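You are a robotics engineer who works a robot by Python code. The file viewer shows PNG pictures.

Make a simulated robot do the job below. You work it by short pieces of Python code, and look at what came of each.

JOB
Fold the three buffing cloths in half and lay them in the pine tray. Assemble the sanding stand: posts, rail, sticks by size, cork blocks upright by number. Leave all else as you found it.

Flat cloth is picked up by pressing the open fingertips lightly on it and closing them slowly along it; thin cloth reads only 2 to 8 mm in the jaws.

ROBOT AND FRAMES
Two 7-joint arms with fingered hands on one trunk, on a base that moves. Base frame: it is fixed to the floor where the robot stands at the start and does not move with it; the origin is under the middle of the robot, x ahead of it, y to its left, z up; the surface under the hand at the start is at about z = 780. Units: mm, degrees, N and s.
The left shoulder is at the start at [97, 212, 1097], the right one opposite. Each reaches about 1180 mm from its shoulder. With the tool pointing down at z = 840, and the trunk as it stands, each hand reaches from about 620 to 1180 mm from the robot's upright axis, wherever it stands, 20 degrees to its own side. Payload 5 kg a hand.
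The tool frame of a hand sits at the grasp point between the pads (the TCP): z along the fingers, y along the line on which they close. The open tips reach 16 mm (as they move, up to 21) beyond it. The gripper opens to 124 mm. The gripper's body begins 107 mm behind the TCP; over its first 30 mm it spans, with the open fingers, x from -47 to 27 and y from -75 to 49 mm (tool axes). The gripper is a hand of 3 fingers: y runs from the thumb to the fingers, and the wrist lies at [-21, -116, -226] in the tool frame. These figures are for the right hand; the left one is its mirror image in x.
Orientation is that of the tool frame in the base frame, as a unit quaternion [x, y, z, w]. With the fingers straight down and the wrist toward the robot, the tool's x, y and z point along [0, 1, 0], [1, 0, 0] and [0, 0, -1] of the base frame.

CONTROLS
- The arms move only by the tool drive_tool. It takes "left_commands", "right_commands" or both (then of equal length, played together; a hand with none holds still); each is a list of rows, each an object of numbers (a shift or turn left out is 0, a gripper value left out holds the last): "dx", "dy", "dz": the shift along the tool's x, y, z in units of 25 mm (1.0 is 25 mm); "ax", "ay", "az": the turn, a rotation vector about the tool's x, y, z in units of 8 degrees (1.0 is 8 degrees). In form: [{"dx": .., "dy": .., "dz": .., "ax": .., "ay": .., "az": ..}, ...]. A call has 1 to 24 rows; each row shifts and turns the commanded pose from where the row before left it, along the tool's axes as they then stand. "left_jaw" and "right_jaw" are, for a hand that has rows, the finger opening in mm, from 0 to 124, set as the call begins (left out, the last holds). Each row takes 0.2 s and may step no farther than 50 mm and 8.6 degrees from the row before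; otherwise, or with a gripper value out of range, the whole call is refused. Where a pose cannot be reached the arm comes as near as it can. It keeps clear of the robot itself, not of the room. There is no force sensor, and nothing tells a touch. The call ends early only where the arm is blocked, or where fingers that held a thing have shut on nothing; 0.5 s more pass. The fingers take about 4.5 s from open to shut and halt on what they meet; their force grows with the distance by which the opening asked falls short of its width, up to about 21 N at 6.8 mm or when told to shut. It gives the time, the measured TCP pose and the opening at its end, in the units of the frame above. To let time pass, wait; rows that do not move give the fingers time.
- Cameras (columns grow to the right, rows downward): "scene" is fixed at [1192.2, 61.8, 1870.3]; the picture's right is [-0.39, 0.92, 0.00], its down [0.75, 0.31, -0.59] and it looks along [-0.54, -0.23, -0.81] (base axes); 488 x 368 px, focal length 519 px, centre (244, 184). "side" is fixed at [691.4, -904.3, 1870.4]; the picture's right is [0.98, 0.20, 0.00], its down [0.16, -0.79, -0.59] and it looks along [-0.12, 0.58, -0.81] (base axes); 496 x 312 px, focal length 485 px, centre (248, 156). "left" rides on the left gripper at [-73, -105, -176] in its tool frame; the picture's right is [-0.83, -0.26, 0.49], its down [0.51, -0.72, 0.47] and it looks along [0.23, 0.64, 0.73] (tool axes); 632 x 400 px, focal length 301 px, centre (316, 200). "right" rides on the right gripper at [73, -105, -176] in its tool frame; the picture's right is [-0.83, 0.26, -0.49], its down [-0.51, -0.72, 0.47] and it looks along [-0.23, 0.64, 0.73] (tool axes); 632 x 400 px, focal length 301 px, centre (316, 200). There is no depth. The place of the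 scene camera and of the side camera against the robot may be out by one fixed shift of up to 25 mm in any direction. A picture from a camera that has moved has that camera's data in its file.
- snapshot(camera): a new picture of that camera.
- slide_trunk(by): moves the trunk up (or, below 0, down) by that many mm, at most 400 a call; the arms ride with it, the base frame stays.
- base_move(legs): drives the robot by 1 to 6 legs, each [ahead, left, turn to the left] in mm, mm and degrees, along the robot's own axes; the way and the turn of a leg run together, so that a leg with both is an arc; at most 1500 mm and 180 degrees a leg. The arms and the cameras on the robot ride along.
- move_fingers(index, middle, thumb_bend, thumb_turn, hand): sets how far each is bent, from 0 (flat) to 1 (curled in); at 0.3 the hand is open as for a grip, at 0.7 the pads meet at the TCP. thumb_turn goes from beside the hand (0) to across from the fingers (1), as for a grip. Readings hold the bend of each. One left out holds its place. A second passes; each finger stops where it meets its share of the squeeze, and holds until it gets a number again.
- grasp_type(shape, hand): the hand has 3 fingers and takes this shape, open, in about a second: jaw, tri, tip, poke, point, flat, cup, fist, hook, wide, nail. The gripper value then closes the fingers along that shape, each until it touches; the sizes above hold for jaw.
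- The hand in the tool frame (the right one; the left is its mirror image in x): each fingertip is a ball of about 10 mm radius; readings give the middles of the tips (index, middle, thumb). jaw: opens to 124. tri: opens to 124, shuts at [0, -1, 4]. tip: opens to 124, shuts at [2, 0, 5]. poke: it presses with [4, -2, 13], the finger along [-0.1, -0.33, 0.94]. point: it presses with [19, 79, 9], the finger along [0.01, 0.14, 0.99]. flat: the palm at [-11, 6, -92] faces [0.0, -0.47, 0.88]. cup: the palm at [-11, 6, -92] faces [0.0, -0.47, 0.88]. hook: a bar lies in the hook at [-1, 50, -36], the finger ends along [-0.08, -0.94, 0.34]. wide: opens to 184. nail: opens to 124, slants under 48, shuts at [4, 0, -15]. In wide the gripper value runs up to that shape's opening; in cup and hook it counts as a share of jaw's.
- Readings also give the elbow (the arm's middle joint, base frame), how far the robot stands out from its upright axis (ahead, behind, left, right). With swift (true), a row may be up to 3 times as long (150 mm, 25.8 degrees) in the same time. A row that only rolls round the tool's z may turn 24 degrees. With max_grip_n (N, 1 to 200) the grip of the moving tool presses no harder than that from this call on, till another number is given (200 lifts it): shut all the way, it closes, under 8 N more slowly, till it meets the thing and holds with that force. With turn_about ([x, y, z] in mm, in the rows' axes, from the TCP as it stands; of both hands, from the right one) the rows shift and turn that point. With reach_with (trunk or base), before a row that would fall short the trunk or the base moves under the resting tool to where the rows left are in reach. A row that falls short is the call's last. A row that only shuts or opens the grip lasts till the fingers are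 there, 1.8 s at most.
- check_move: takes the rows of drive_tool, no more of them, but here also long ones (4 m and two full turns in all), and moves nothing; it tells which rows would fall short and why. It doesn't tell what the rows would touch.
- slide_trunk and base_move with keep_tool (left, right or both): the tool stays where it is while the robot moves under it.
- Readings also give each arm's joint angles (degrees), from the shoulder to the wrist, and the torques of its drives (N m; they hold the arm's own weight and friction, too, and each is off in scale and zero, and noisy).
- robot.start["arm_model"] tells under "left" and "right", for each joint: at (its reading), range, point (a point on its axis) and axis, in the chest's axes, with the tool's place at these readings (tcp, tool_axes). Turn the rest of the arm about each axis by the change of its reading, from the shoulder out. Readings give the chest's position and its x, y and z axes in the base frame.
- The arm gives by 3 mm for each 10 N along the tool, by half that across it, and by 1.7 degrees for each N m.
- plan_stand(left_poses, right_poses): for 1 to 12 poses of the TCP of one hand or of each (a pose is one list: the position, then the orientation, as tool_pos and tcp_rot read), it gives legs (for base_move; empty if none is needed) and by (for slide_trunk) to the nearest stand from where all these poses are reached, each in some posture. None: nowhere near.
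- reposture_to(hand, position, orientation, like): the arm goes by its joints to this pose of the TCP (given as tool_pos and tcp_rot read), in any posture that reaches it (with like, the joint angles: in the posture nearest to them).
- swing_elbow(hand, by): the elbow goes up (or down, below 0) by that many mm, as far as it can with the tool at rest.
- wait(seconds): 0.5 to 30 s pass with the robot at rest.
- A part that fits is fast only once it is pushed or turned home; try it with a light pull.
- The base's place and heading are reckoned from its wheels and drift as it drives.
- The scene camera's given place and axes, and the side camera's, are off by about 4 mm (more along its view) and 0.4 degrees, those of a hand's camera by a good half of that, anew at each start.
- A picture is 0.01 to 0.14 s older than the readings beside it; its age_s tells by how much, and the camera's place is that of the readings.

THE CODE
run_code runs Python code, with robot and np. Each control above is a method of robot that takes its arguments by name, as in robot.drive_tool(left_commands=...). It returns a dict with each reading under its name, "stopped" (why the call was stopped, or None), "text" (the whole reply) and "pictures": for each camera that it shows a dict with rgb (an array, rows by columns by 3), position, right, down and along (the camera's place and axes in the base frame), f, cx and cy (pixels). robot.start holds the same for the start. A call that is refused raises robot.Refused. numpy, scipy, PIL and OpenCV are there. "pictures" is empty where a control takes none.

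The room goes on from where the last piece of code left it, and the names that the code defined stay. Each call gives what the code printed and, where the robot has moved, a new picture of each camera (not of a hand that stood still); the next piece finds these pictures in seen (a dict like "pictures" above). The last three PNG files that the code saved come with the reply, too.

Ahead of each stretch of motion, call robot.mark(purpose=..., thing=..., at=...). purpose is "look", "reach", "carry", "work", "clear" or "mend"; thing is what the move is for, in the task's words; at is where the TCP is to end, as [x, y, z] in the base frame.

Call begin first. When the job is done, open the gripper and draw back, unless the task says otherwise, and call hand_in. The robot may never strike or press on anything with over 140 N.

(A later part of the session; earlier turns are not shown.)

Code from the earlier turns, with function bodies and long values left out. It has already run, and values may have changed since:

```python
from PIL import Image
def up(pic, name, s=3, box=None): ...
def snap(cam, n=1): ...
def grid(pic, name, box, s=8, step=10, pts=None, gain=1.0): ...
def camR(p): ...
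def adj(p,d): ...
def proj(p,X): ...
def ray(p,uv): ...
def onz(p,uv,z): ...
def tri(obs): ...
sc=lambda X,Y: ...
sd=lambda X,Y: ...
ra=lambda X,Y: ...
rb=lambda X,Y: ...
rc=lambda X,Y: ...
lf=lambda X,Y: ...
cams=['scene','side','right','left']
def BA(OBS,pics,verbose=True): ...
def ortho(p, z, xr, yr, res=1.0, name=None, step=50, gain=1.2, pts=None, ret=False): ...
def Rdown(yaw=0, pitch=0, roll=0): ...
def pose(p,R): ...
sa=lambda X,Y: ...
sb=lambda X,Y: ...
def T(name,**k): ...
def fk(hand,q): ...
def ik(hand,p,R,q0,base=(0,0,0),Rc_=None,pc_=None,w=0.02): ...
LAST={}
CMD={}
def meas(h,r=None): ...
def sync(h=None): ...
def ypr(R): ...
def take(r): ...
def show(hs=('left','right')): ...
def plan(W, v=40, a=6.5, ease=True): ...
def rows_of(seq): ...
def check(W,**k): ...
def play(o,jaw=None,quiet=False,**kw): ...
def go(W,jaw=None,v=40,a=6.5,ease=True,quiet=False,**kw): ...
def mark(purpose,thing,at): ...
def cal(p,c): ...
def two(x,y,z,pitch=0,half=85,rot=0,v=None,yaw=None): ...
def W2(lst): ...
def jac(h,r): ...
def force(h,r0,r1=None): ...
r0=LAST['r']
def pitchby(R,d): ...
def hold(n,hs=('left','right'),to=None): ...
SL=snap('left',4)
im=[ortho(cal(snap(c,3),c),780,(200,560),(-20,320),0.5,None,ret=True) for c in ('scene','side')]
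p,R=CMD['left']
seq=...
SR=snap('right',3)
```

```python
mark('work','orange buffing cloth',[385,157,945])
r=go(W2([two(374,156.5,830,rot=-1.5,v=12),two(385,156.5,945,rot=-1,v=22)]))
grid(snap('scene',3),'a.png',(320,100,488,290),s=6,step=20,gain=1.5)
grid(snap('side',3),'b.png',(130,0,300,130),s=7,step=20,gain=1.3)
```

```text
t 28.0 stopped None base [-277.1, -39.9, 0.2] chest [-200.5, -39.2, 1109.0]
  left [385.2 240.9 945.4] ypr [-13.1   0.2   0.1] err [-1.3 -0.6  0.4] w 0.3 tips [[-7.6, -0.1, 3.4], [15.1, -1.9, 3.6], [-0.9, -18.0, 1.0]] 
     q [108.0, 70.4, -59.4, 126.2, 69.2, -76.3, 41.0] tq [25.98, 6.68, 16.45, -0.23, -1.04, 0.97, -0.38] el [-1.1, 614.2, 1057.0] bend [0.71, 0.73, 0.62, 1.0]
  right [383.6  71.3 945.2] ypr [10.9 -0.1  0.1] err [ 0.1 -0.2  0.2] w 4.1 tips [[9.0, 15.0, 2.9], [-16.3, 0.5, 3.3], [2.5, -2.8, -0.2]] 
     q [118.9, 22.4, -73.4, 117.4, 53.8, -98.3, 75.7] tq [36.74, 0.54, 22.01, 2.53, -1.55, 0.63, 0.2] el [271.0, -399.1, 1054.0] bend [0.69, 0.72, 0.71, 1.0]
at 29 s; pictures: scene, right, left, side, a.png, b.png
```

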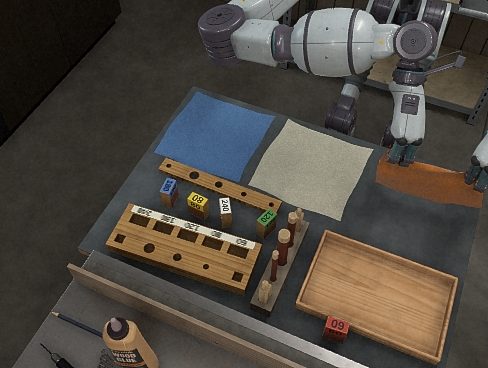

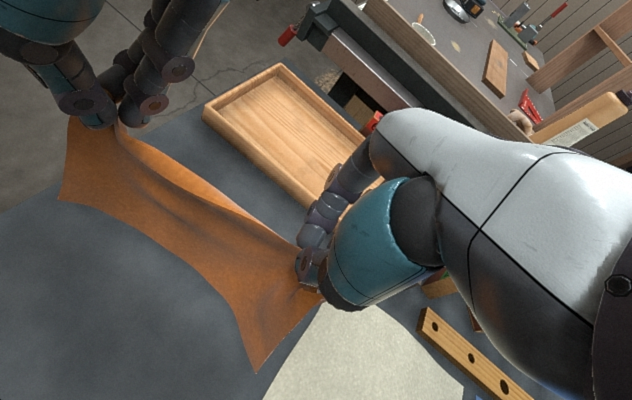

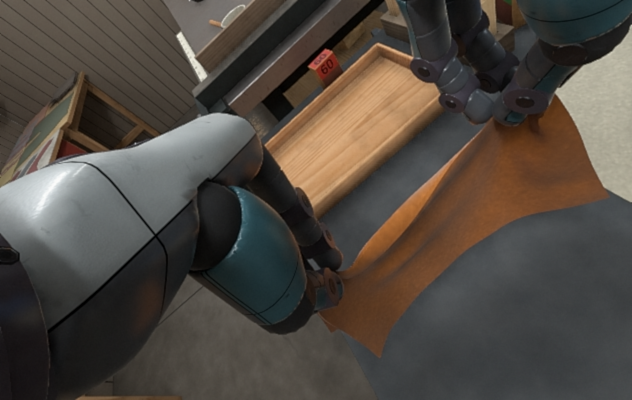

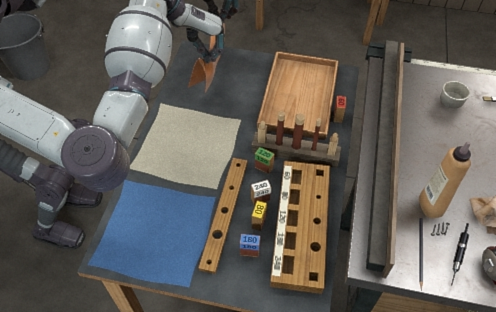

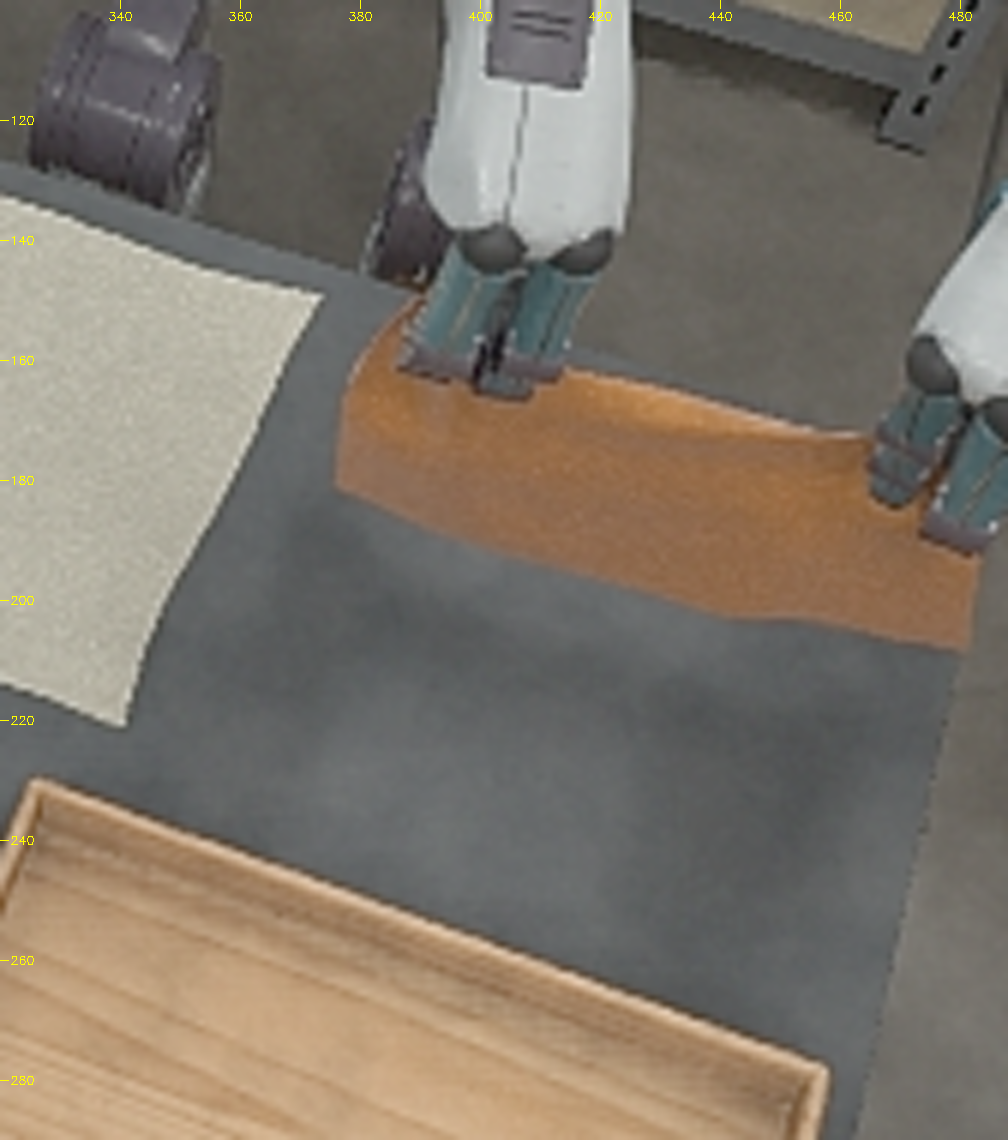

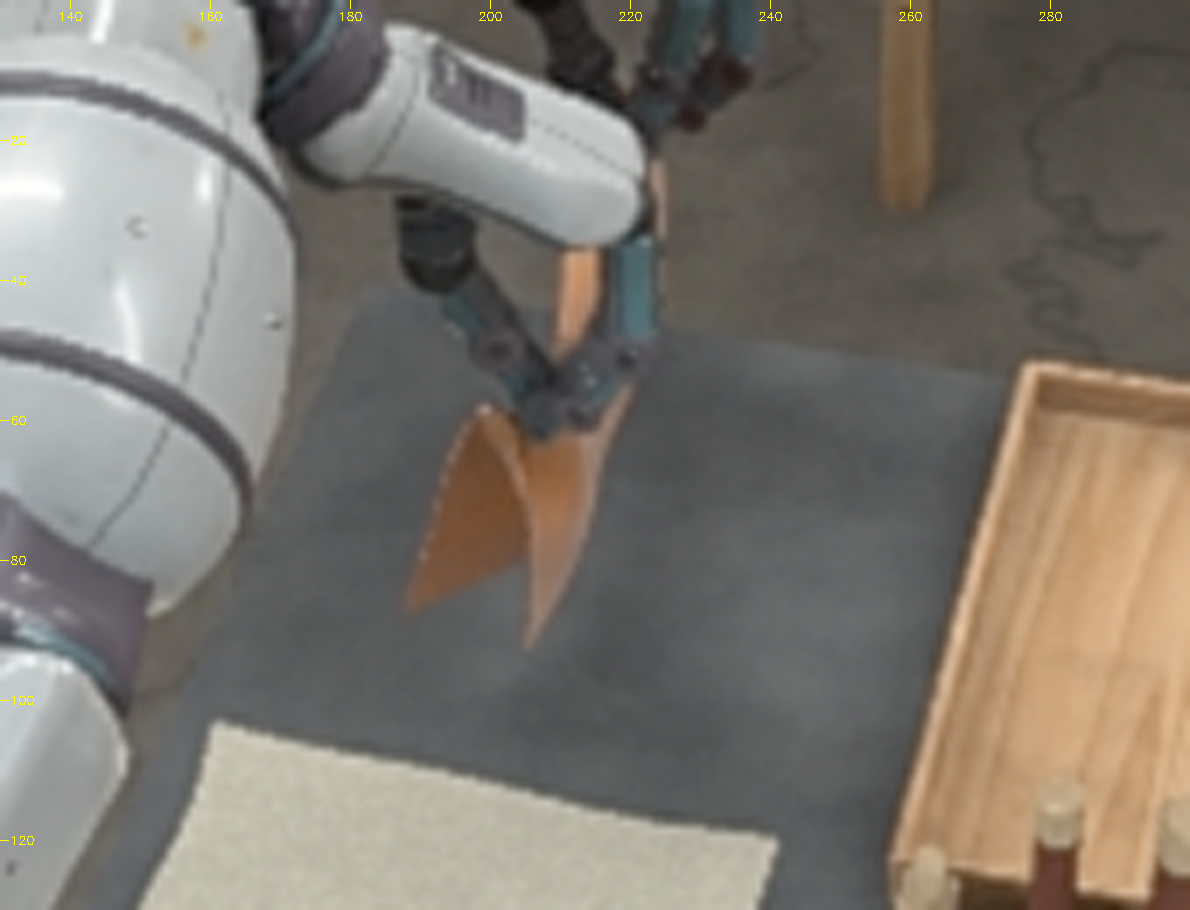

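```python
C={c:cal(snap(c,2),c) for c in cams}
def TT(name,**k):
    x,r=tri([(C[c],uv) for c,uv in k.items()]); print(name,x,r); return x
TT('near right',side=(187.8,87.5),right=(256,375),left=(609,196))
TT('far right',side=(205.5,93.5),scene=(375.7,181))
TT('near left',right=(57,199),left=(381,358))
TT('far left',scene=(481.5,208.5),left=(333,333))
TT('fold right end',side=(199.3,58),left=(557,97))
print(onz(C['scene'],(481.5,208.5),825))
# tray floor
for c in ('left','right'): print(c, proj(C[c],[[549.7,-27.2,803],[553.9,285.5,803],[756,283,803],[751.3,-31.8,803]]).tolist())
grid(C['right'],'a.png',(190,50,400,220),s=6,step=20,gain=1.2)
grid(C['left'],'b.png',(250,30,460,230),s=6,step=20,gain=1.2)
```

```text
near right [327.5  39.8 837.9] [ 0.3  0.  -0.1 -0.   0.1 -0. ]
far right [376.2  46.3 817.9] [-0.5 -0.5 -0.4  0.5]
near left [349.3 270.  813.2] [-2.3  3.3 -2.7 -3.3]
far left [380.1 289.6 845.3] [-3.1 -0.2 -1.1  0.7]
fold right end [364.   57.4 943.8] [-0.9  0.3 -0.2 -0.1]
[361.6 301.4 825. ]
left [[462.9031748566398, 80.46756730824923], [289.80472889494797, 229.3363850639895], [249.95548521789866, 158.9564994895245], [378.369978440043, 43.21575462835668]]
right [[367.4718273140578, 249.453183582368], [196.23126441941227, 105.35258242305578], [273.50234886324347, 61.338310424938896], [400.9666078063789, 174.54341938698022]]
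at 31 s; pictures: a.png, b.png
```

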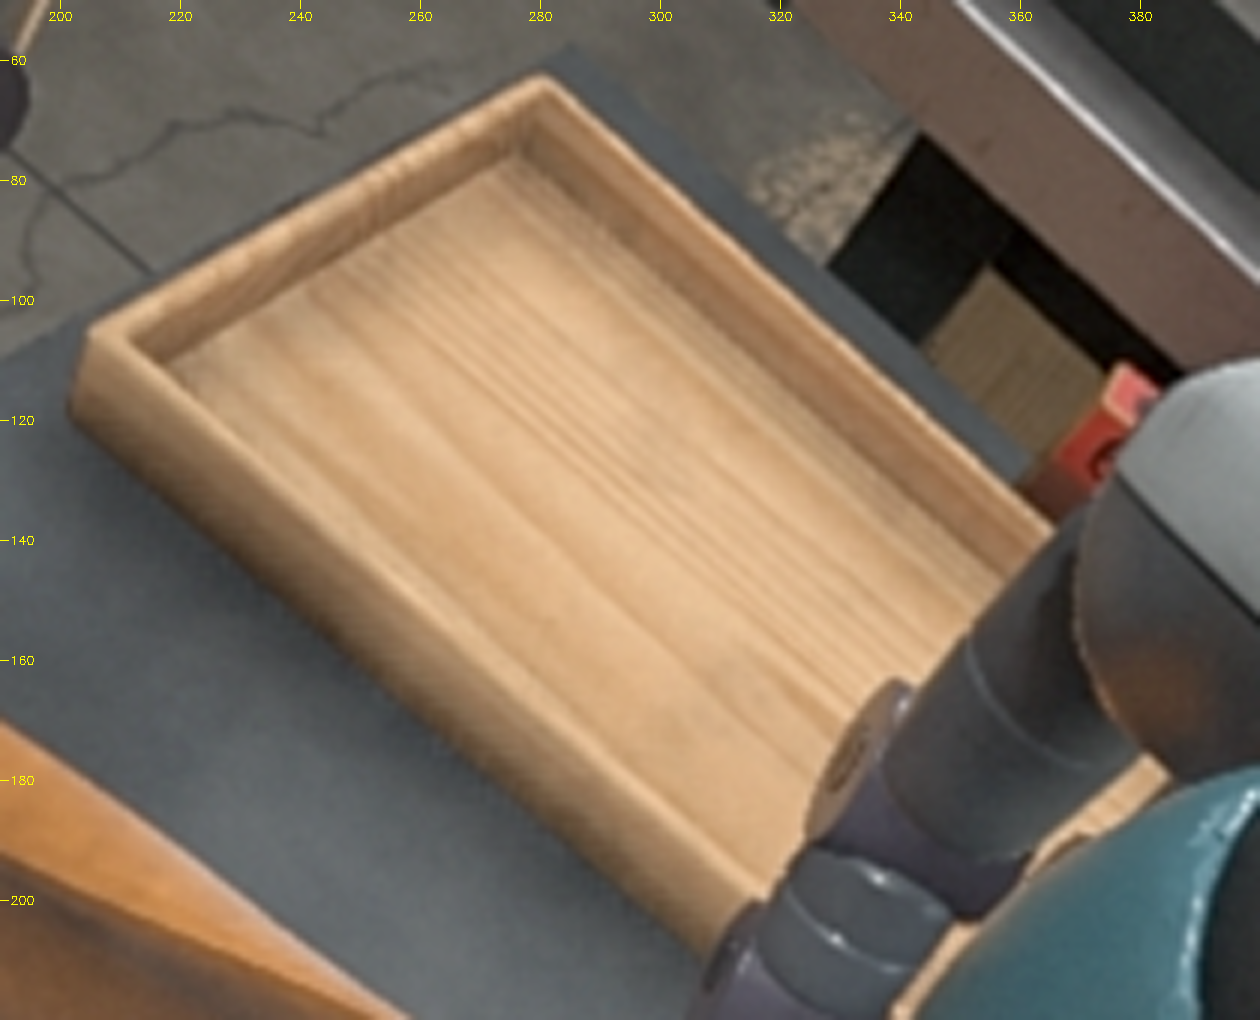

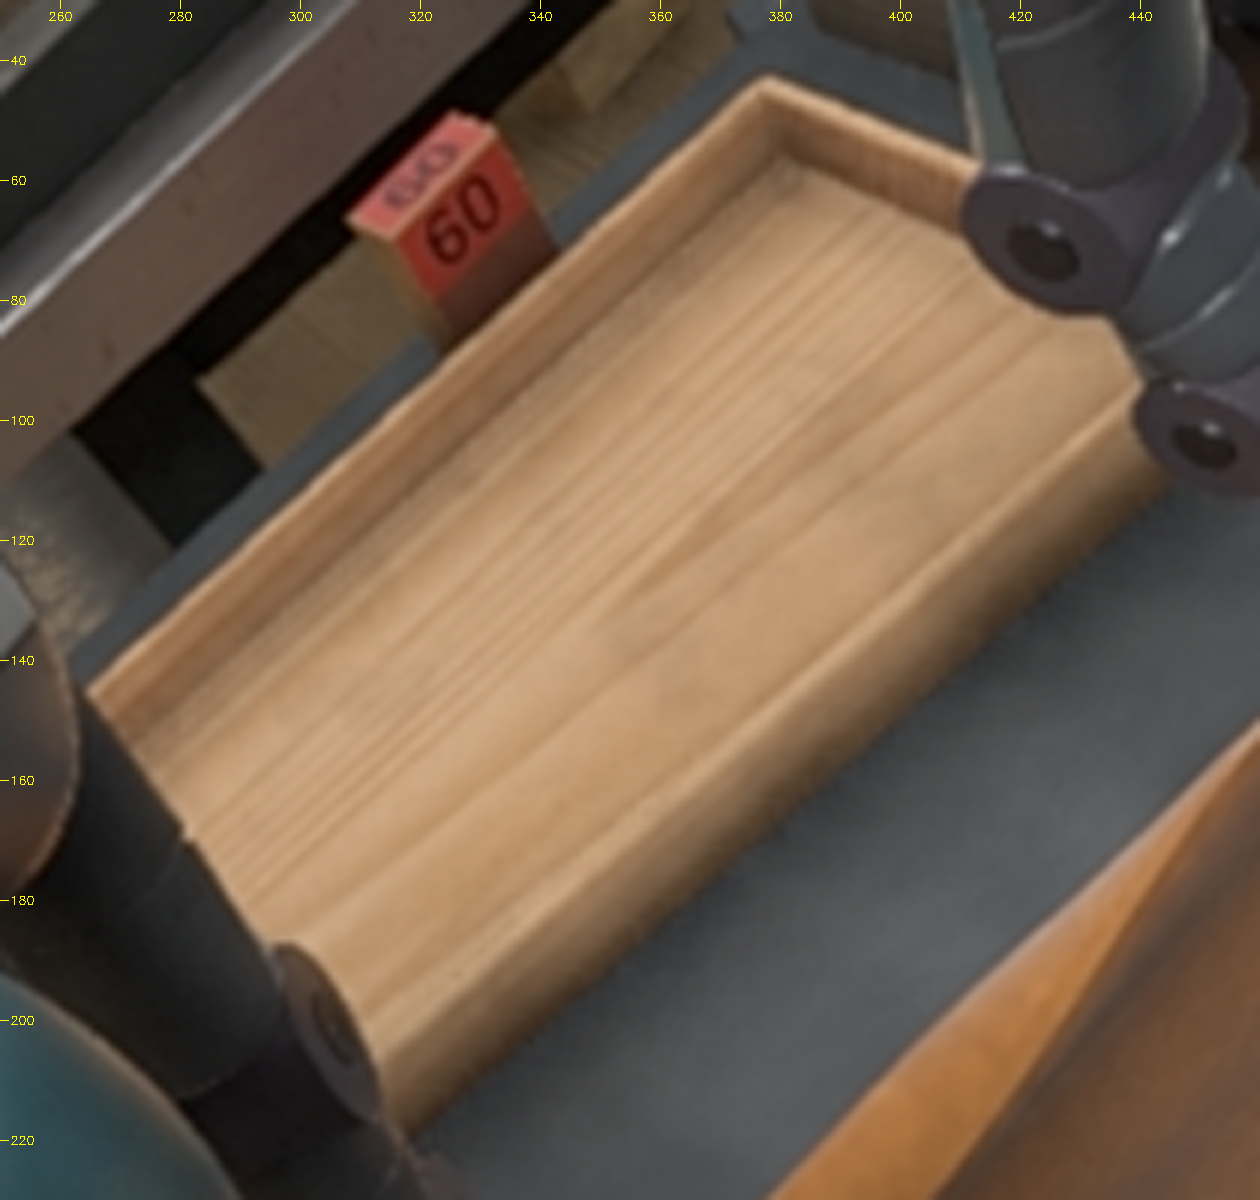

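```python
Wp=W2([two(490,124,920,v=30,rot=-0.7),two(590,120,890,v=25,rot=-0.7),two(660,120,842,v=20,rot=-0.7),two(698,120,812,v=14,rot=-0.7)])
c=check(Wp)
if 'every row is in reach' in c['text']:
    mark('carry','orange buffing cloth',[698,120,812])
    r=go(Wp)
    grid(snap('scene',3),'a.png',(285,200,488,368),s=6,step=20,gain=1.3)
    grid(snap('side',3),'b.png',(230,30,360,160),s=7,step=20,gain=1.3)
```

```text
18 rows: every row is in reach
left fingertips at the last pose, as now bent (base frame): [[697.0, 197.0, 809.0], [700.0, 220.0, 810.0], [680.0, 209.0, 811.0]]
right fingertips at the last pose, as now bent (base frame): [[710.0, 45.0, 809.0], [701.0, 18.0, 808.0], [694.0, 35.0, 812.0]]
t 37.9 stopped None base [-277.1, -39.9, 0.2] chest [-200.7, -39.1, 1108.9]
  left [698.2 205.1 813. ] ypr [-12.7  -0.1  -0.1] err [-0.8  0.1  1. ] w 0.3 tips [[-7.6, -0.1, 3.4], [15.1, -1.9, 3.6], [0.2, -19.1, 1.6]] 
     q [107.8, 38.4, -66.1, 73.3, 61.0, -62.5, 20.1] tq [43.89, 2.75, 17.23, 4.79, -0.66, 1.09, -0.29] el [194.9, 445.0, 989.9] bend [0.71, 0.73, 0.62, 1.0]
  right [697.1  34.4 812.1] ypr [11.2  0.2 -0. ] err [ 0.1 -0.6  0.1] w 4.1 tips [[9.0, 15.0, 2.9], [-16.3, 0.5, 3.3], [2.5, -2.8, -0.2]] 
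     q [113.9, 13.8, -76.6, 66.3, 50.5, -66.8, 43.8] tq [47.51, -0.63, 21.25, 5.12, -0.91, 1.02, 0.12] el [282.1, -329.1, 1009.2] bend [0.69, 0.72, 0.71, 1.0]
at 38 s; pictures: scene, right, left, side, a.png, b.png
```

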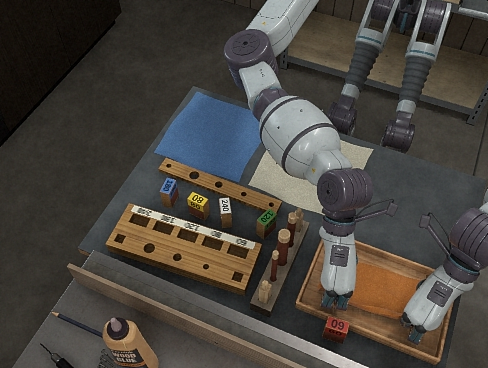

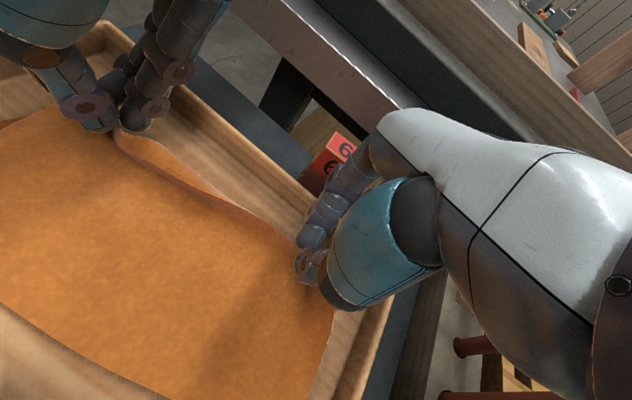

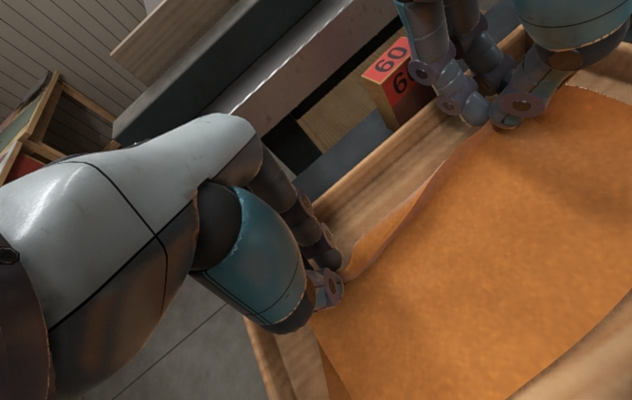

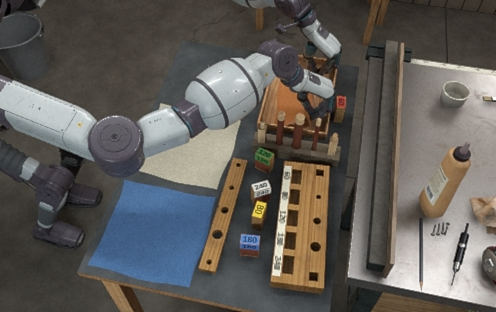

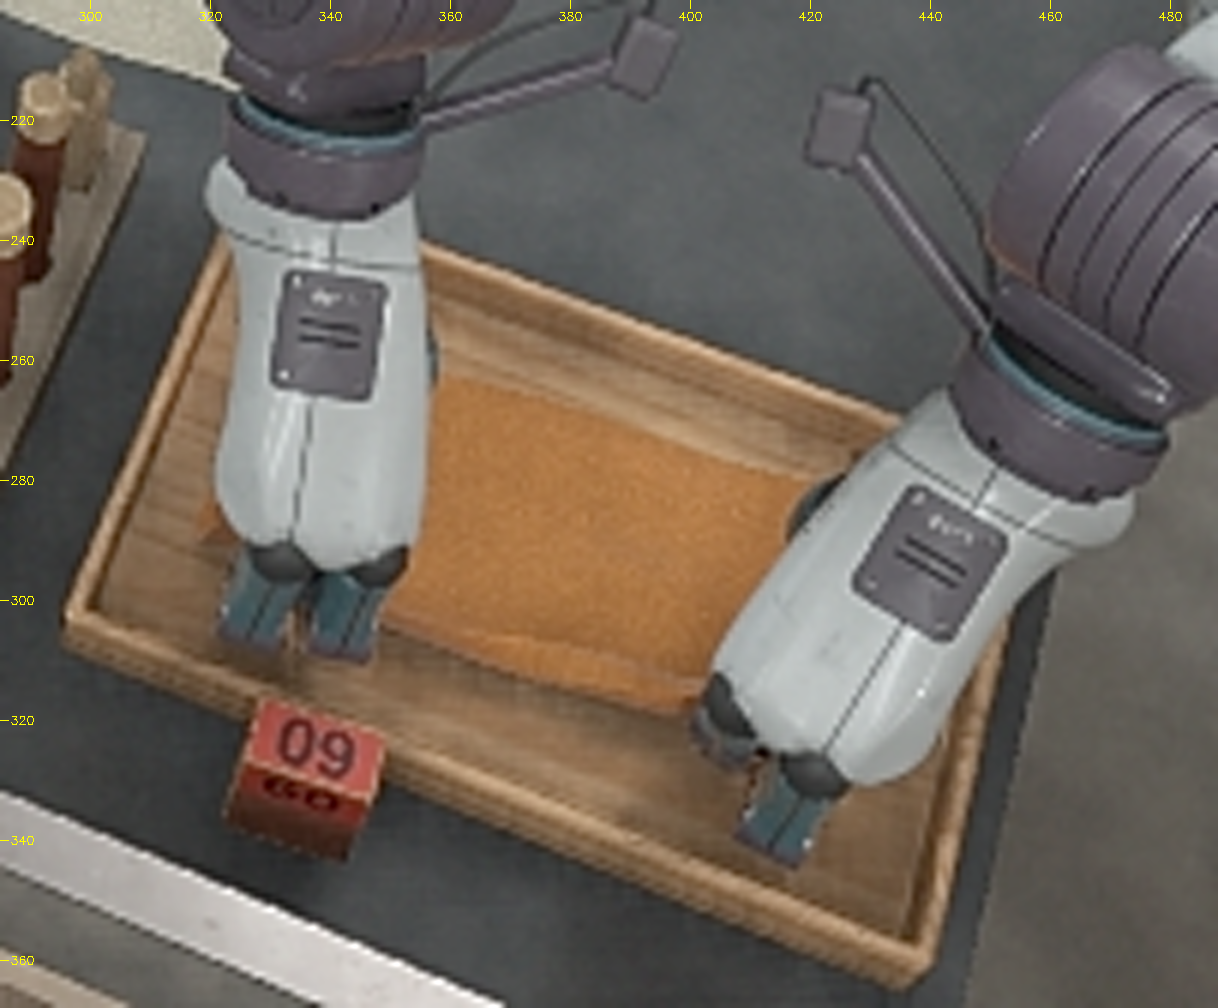

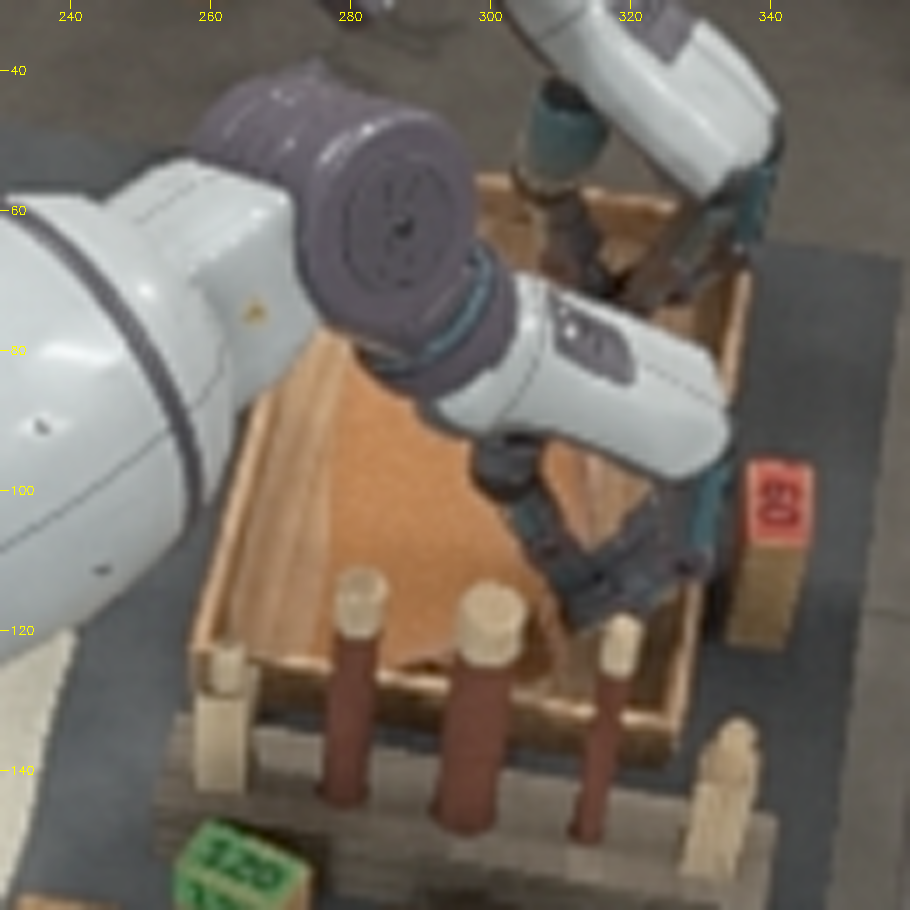

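```python
mark('clear','orange buffing cloth',[620,100,930])
o=plan(W2([two(699,120,850,v=16,rot=-0.7),two(620,100,930,v=35,rot=-0.7)]))
o={h:[s[0]]*2+s for h,s in o.items()}
r=play(o,jaw=28)
grid(snap('scene',3),'a.png',(285,200,488,368),s=6,step=20,gain=1.3)
grid(snap('side',3),'b.png',(230,30,360,160),s=7,step=20,gain=1.3)
```

```text
t 41.8 stopped None base [-277.0, -39.9, 0.2] chest [-200.3, -39.0, 1108.8]
  left [620.4 185.3 930.6] ypr [-12.6   0.2   0. ] err [-0.6  0.3  0.6] w 27.5 tips [[-7.8, 24.2, 4.6], [15.0, 24.0, 4.8], [0.1, -24.4, 4.2]] 
     q [113.2, 44.7, -64.3, 90.1, 63.0, -74.0, 29.0] tq [39.85, 2.27, 18.08, 3.11, -0.66, 1.06, -0.29] el [170.9, 487.9, 1034.0] bend [0.61, 0.61, 0.61, 1.0]
  right [619.8  13.9 930.5] ypr [11.   0.2  0.1] err [ 0.8 -1.1  0.5] w 27.5 tips [[7.3, 23.7, 5.0], [-14.6, 24.3, 4.9], [-0.2, -24.8, 3.6]] 
     q [119.5, 21.5, -73.8, 84.6, 54.5, -79.0, 50.1] tq [43.94, 0.15, 23.7, 4.17, -0.97, 0.96, 0.1] el [274.1, -392.0, 1059.0] bend [0.61, 0.6, 0.61, 1.0]
at 42 s; pictures: scene, right, left, side, a.png, b.png
```

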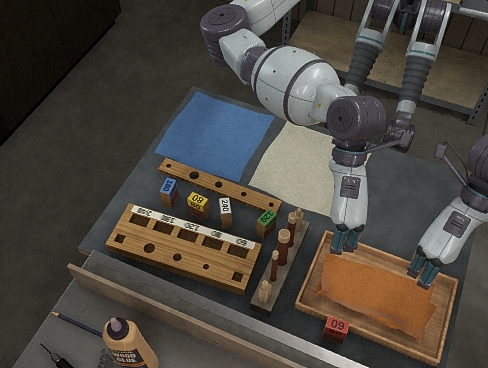

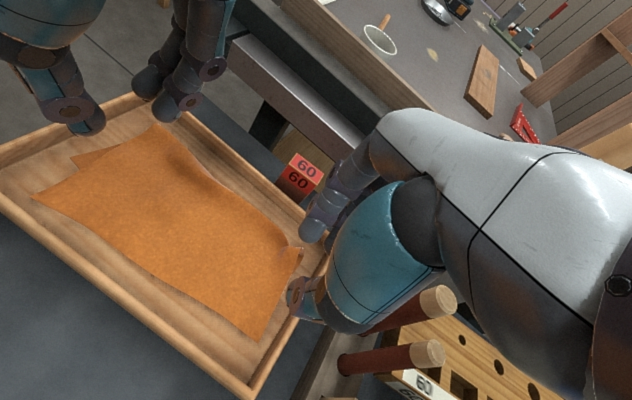

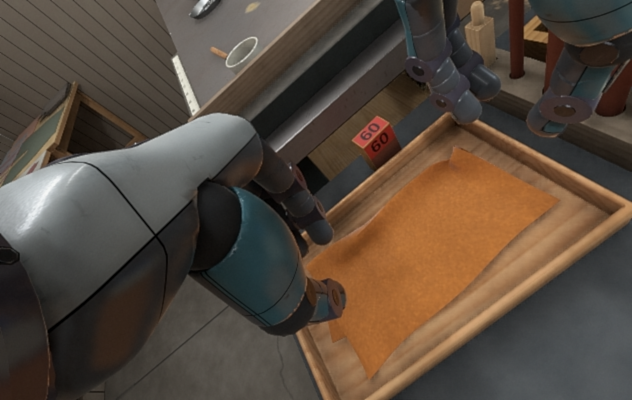

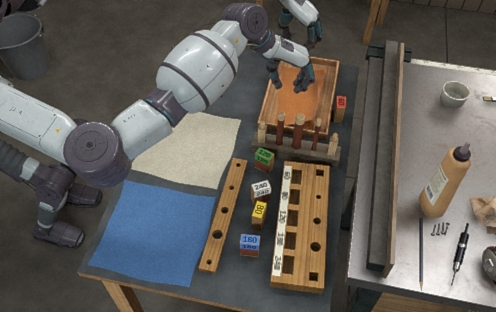

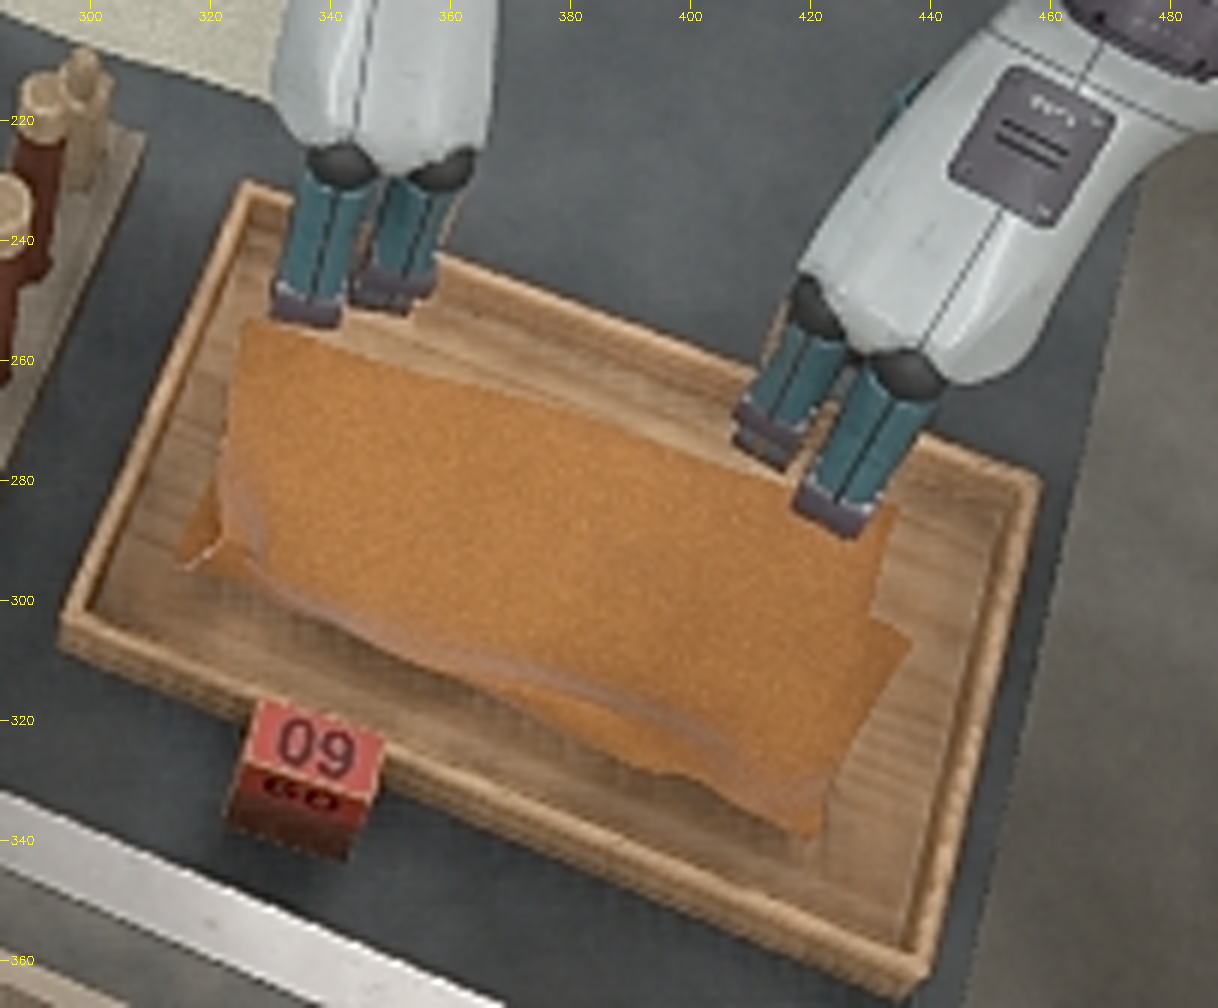

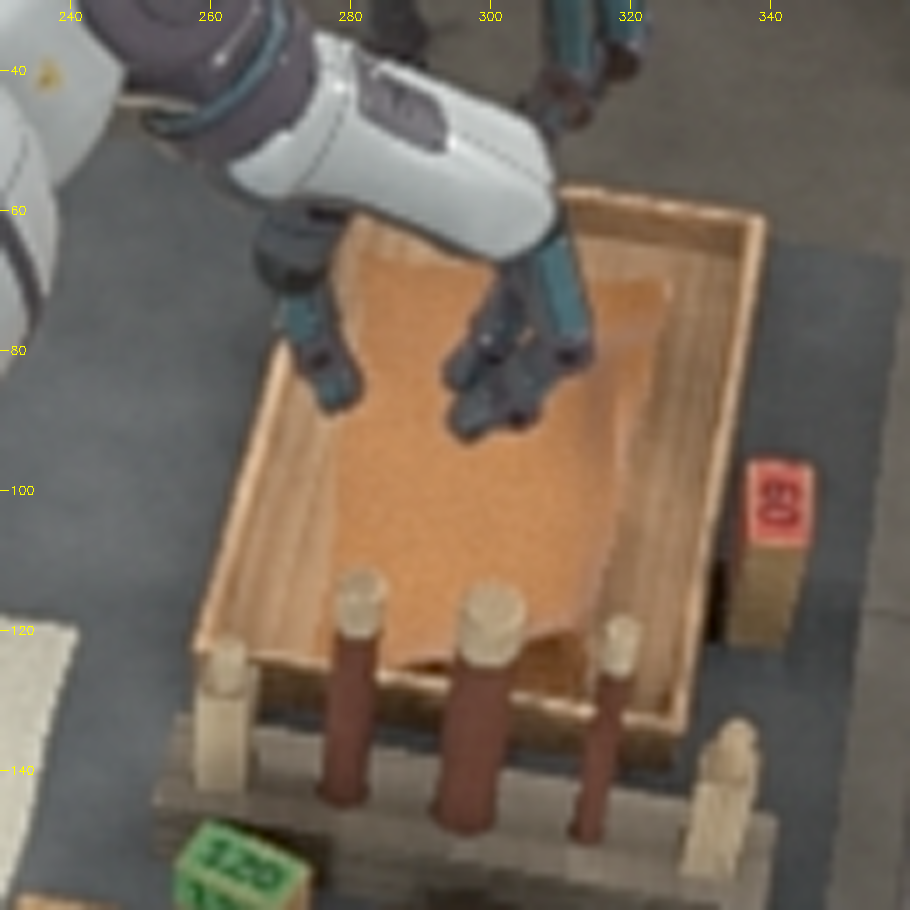

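```python
C={c:cal(snap(c,4),c) for c in cams}
im=[ortho(C[c],788,(530,780),(-50,300),0.5,None,ret=True,gain=1.4) for c in cams]
Image.fromarray(np.vstack([np.hstack(im[:2]),np.hstack(im[2:])])).save('a.png')
grid(C['right'],'b.png',(20,100,330,360),s=4,step=20,gain=1.3)
grid(C['left'],'c.png',(290,120,600,400),s=4,step=20,gain=1.5)
```

```text
at 42 s; pictures: a.png, b.png, c.png
```

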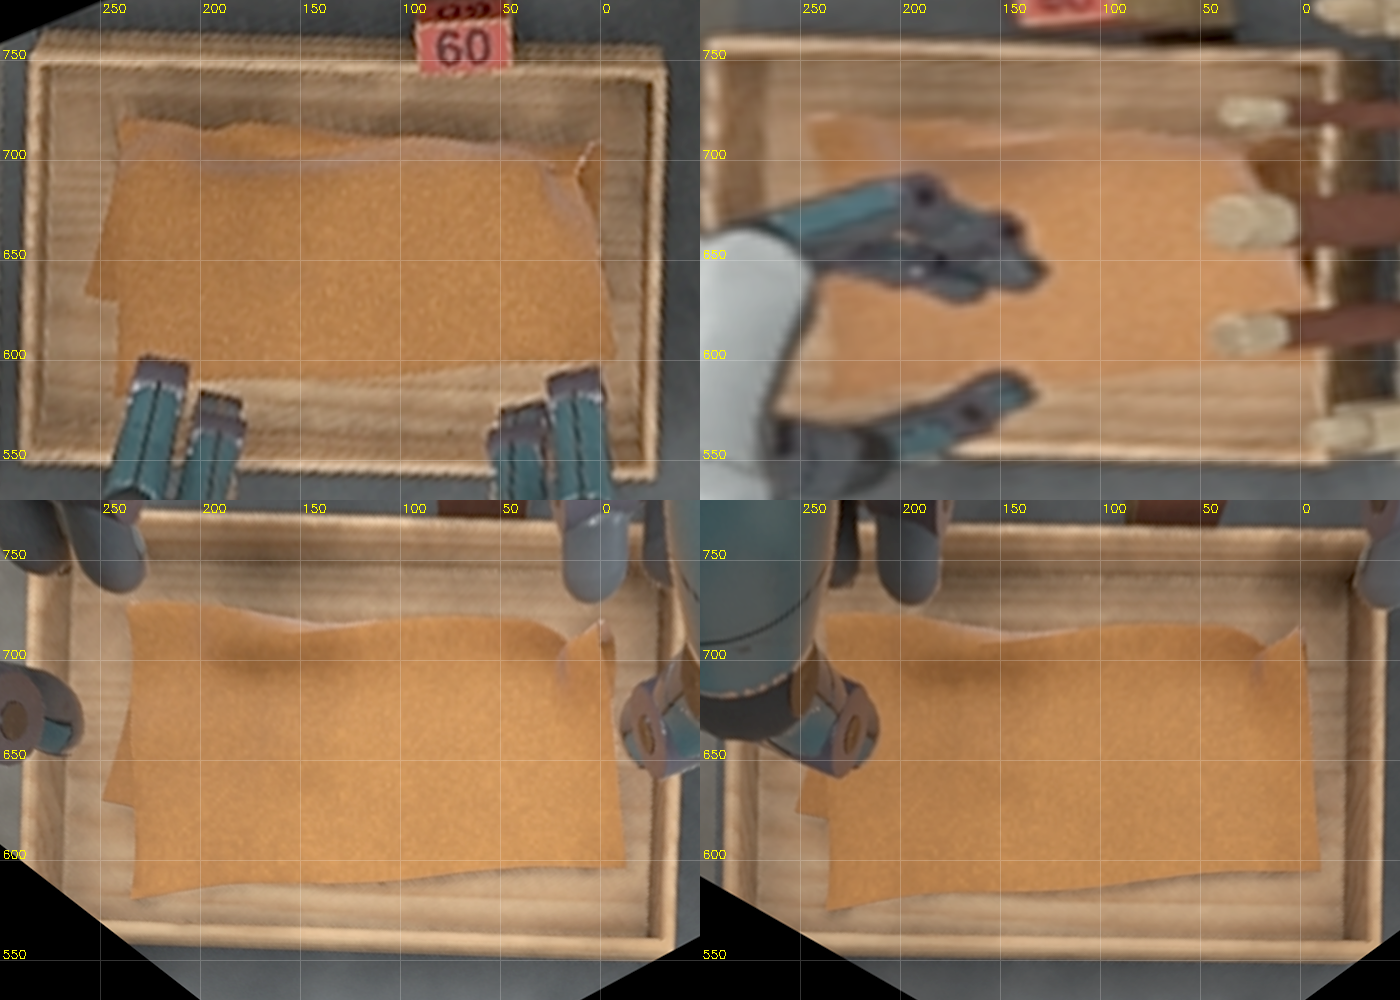

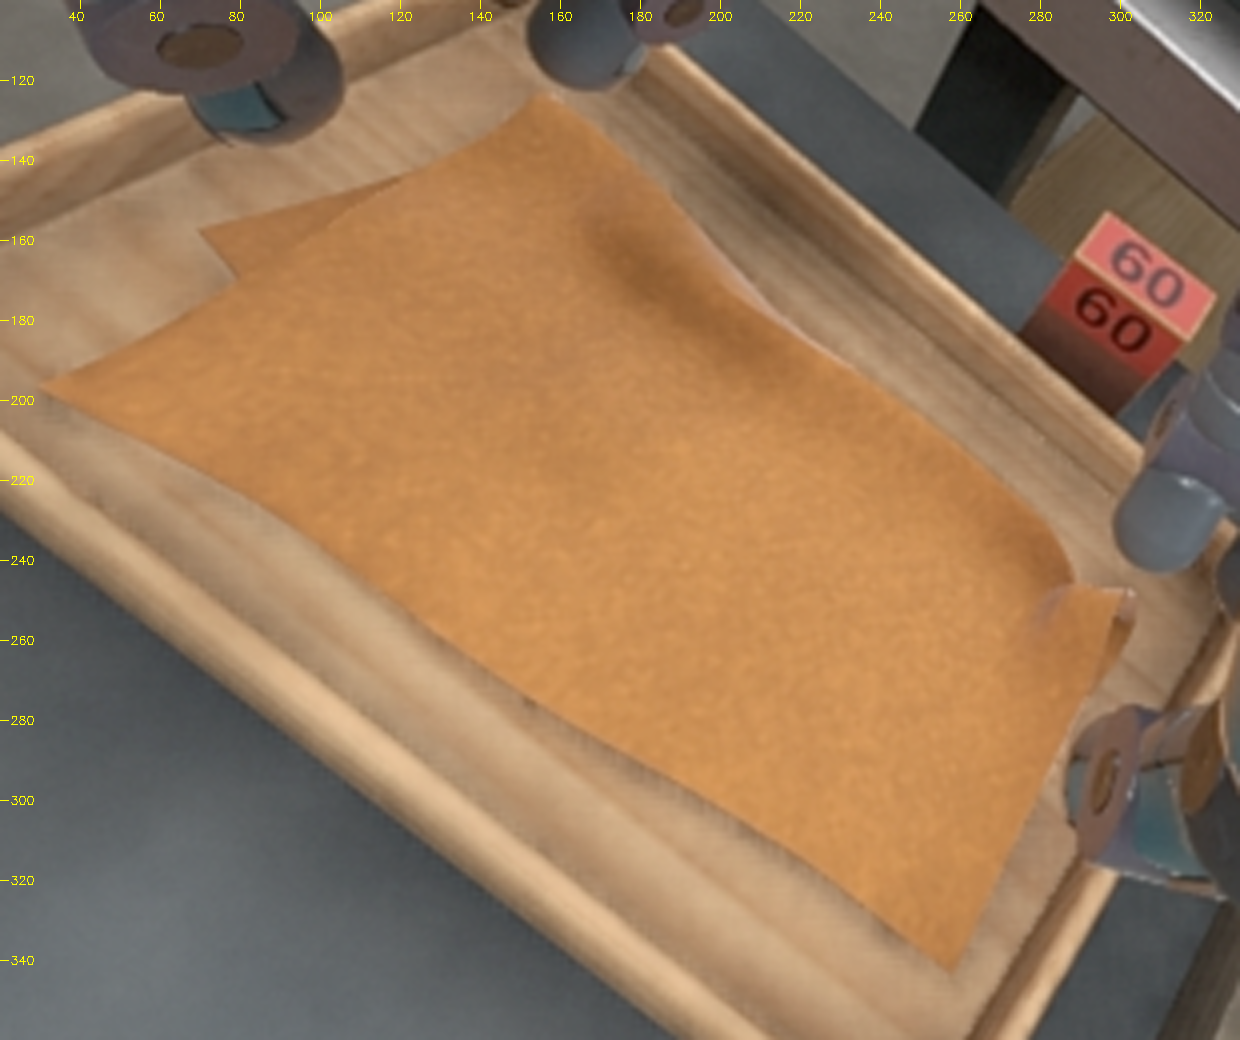

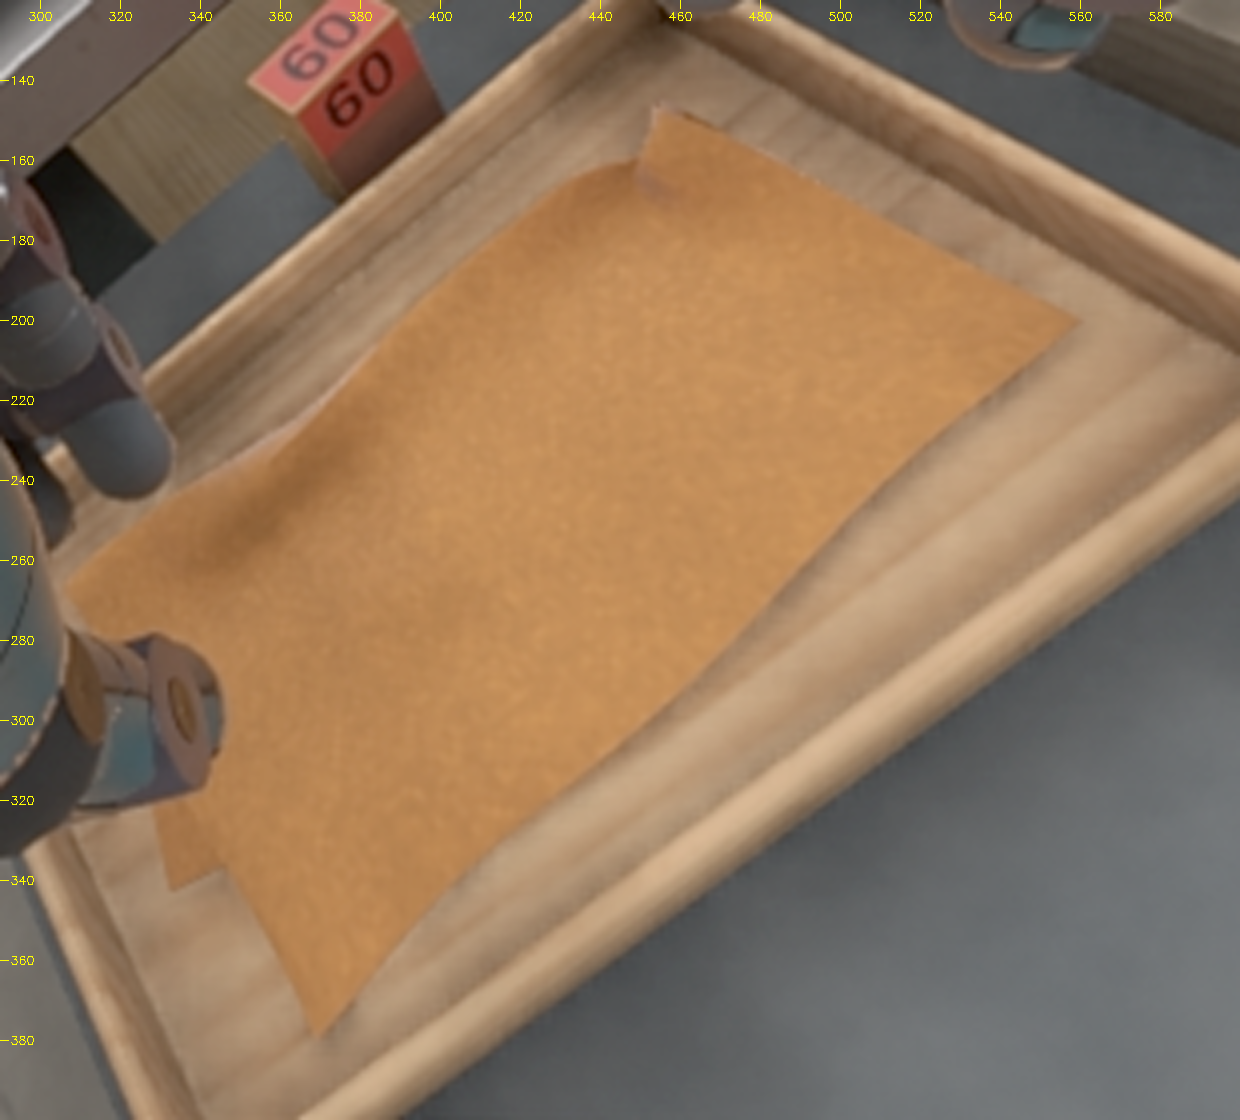

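```python
CAMT={h:(np.linalg.solve(meas(h)[1],C[h]['position']-meas(h)[0]), meas(h)[1].T@camR(C[h]).T) for h in('left','right')}
print(CAMT)
def handcam(h,p,R):
    t,M=CAMT[h]; A=R@M
    return dict(position=np.array(p)+R@t,right=A[:,0],down=A[:,1],along=A[:,2],f=301.2,cx=316.,cy=200.)
cr=handcam('right',[369.6,71.6,796.9],Rdown(10.5,0.9,0.2))
print('near edge before',[onz(cr,uv,782) for uv in[(0,262),(43,300)]],'after',[onz(cr,uv,782) for uv in[(0,200),(82,300)]])
print('far edge before',[onz(cr,uv,782) for uv in[(234,78),(330,162)]],'after',[onz(cr,uv,782) for uv in[(197,75),(330,174)]])
cl=handcam('left',[376.6,239.8,797.6],Rdown(-13.1,0.5,-0.1))
print('near edge after (left cam)',[onz(cl,uv,782) for uv in[(380,399),(500,352),(631,268)]])
print('far edge after (left cam)',[onz(cl,uv,782) for uv in[(305,190),(350,138),(415,82)]])
print('far left corner',onz(C['scene'],(457,256),782),onz(C['scene'],(465,245),782))
```

```text
{'left': (array([ -72.2, -103.8, -176.7]), array([[-0.8,  0.5,  0.2],
       [-0.3, -0.7,  0.6],
       [ 0.5,  0.5,  0.7]])), 'right': (array([  73.1, -104. , -176.8]), array([[-0.8, -0.5, -0.2],
       [ 0.3, -0.7,  0.6],
       [-0.5,  0.5,  0.7]]))}
near edge before [array([270.9, 204.9, 782. ]), array([268.2, 178.4, 782. ])] after [array([291.7, 231.2, 782. ]), array([276.8, 166.1, 782. ])]
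far edge before [array([488.1, 226.4, 782. ]), array([483.8, 104.5, 782. ])] after [array([458.2, 245.2, 782. ]), array([469.9,  97.8, 782. ])]
near edge after (left cam) [array([291.7, 252.3, 782. ]), array([275.7, 186.1, 782. ]), array([270.6, 114.3, 782. ])]
far edge after (left cam) [array([456.2, 216.7, 782. ]), array([468.6, 153.9, 782. ]), array([467.1,  77.3, 782. ])]
far left corner [485.2 278.  782. ] [448.2 290.6 782. ]
at 42 s; pictures: none, as the robot has not moved
```

```python
mark('mend','orange buffing cloth',[654,212,806])
r=go({'left':[([650,210,850],Rdown(-10,-2)),([654,212,812],Rdown(-10,-3),15)]})
r0=LAST['r']; e0=meas('left')[0][2]-CMD['left'][0][2]
for z in (807,804.5,802.5):
    r=go({'left':[([654,212,z],Rdown(-10,-3),10)]},quiet=True)
    e=meas('left')[0][2]-z-e0; print(z,meas('left')[0],round(e,1),force('left',r0))
    if e>0.8: break
```

```text
t 43.6 stopped None base [-277.1, -39.9, 0.2] chest [-200.6, -39.1, 1108.5]
  left [653.7 212.2 812.7] ypr [-10.1  -2.9   0.1] err [-0.3  0.2  0.7] w 27.5 tips [[-7.8, 24.2, 4.6], [15.0, 24.0, 4.8], [0.1, -24.4, 4.2]] 
     q [107.1, 42.3, -66.7, 81.1, 60.1, -67.2, 26.5] tq [43.55, 3.82, 17.64, 4.33, -0.61, 1.07, -0.2] el [175.0, 472.0, 990.8] bend [0.61, 0.61, 0.61, 1.0]
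807 [653.8 212.  807.9] 0.2 [-1.6 -0.6  1. ]
804.5 [654.  212.  806.3] 1.1 [-0.4  0.   3.6]
at 45 s; pictures: scene, left, side
```

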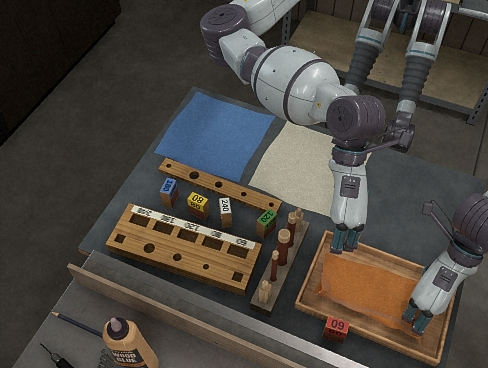

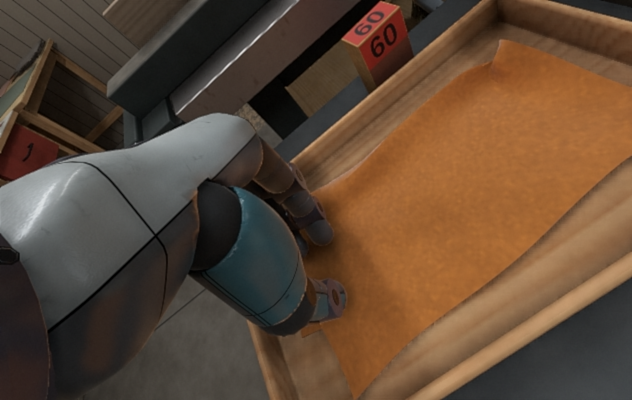

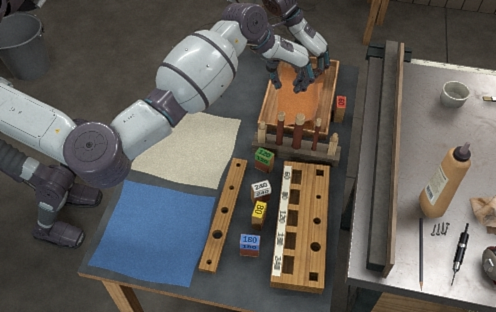

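```python
r=go({'left':[([672,215,804.8],Rdown(-14,-3),5)]})
print(force('left',r0))
def trayview(name='a.png',z=788,cs=('scene','right','left')):
    global C
    C={c:cal(snap(c,3),c) for c in cs}
    im=[ortho(C[c],z,(530,780),(-50,300),0.5,None,ret=True,gain=1.5) for c in cs]
    if len(im)%2: im.append(im[0]*0)
    Image.fromarray(np.vstack([np.hstack(im[i:i+2]) for i in range(0,len(im),2)])).save(name)
trayview()
```

```text
t 46.6 stopped None base [-277.1, -39.9, 0.2] chest [-200.6, -39.3, 1108.5]
  left [671.8 214.7 805.9] ypr [-13.9  -3.    0.1] err [-0.2 -0.3  1.1] w 27.8 tips [[-7.8, 24.2, 4.6], [15.0, 24.0, 4.8], [0.1, -24.4, 4.2]] 
     q [107.1, 40.5, -66.1, 76.3, 62.7, -65.3, 19.2] tq [43.13, 4.61, 16.7, 4.6, -0.52, 0.87, -0.33] el [182.9, 459.9, 988.0] bend [0.61, 0.61, 0.61, 1.0]
[ 0.9 -0.3  0.5]
at 47 s; pictures: scene, left, side, a.png
```

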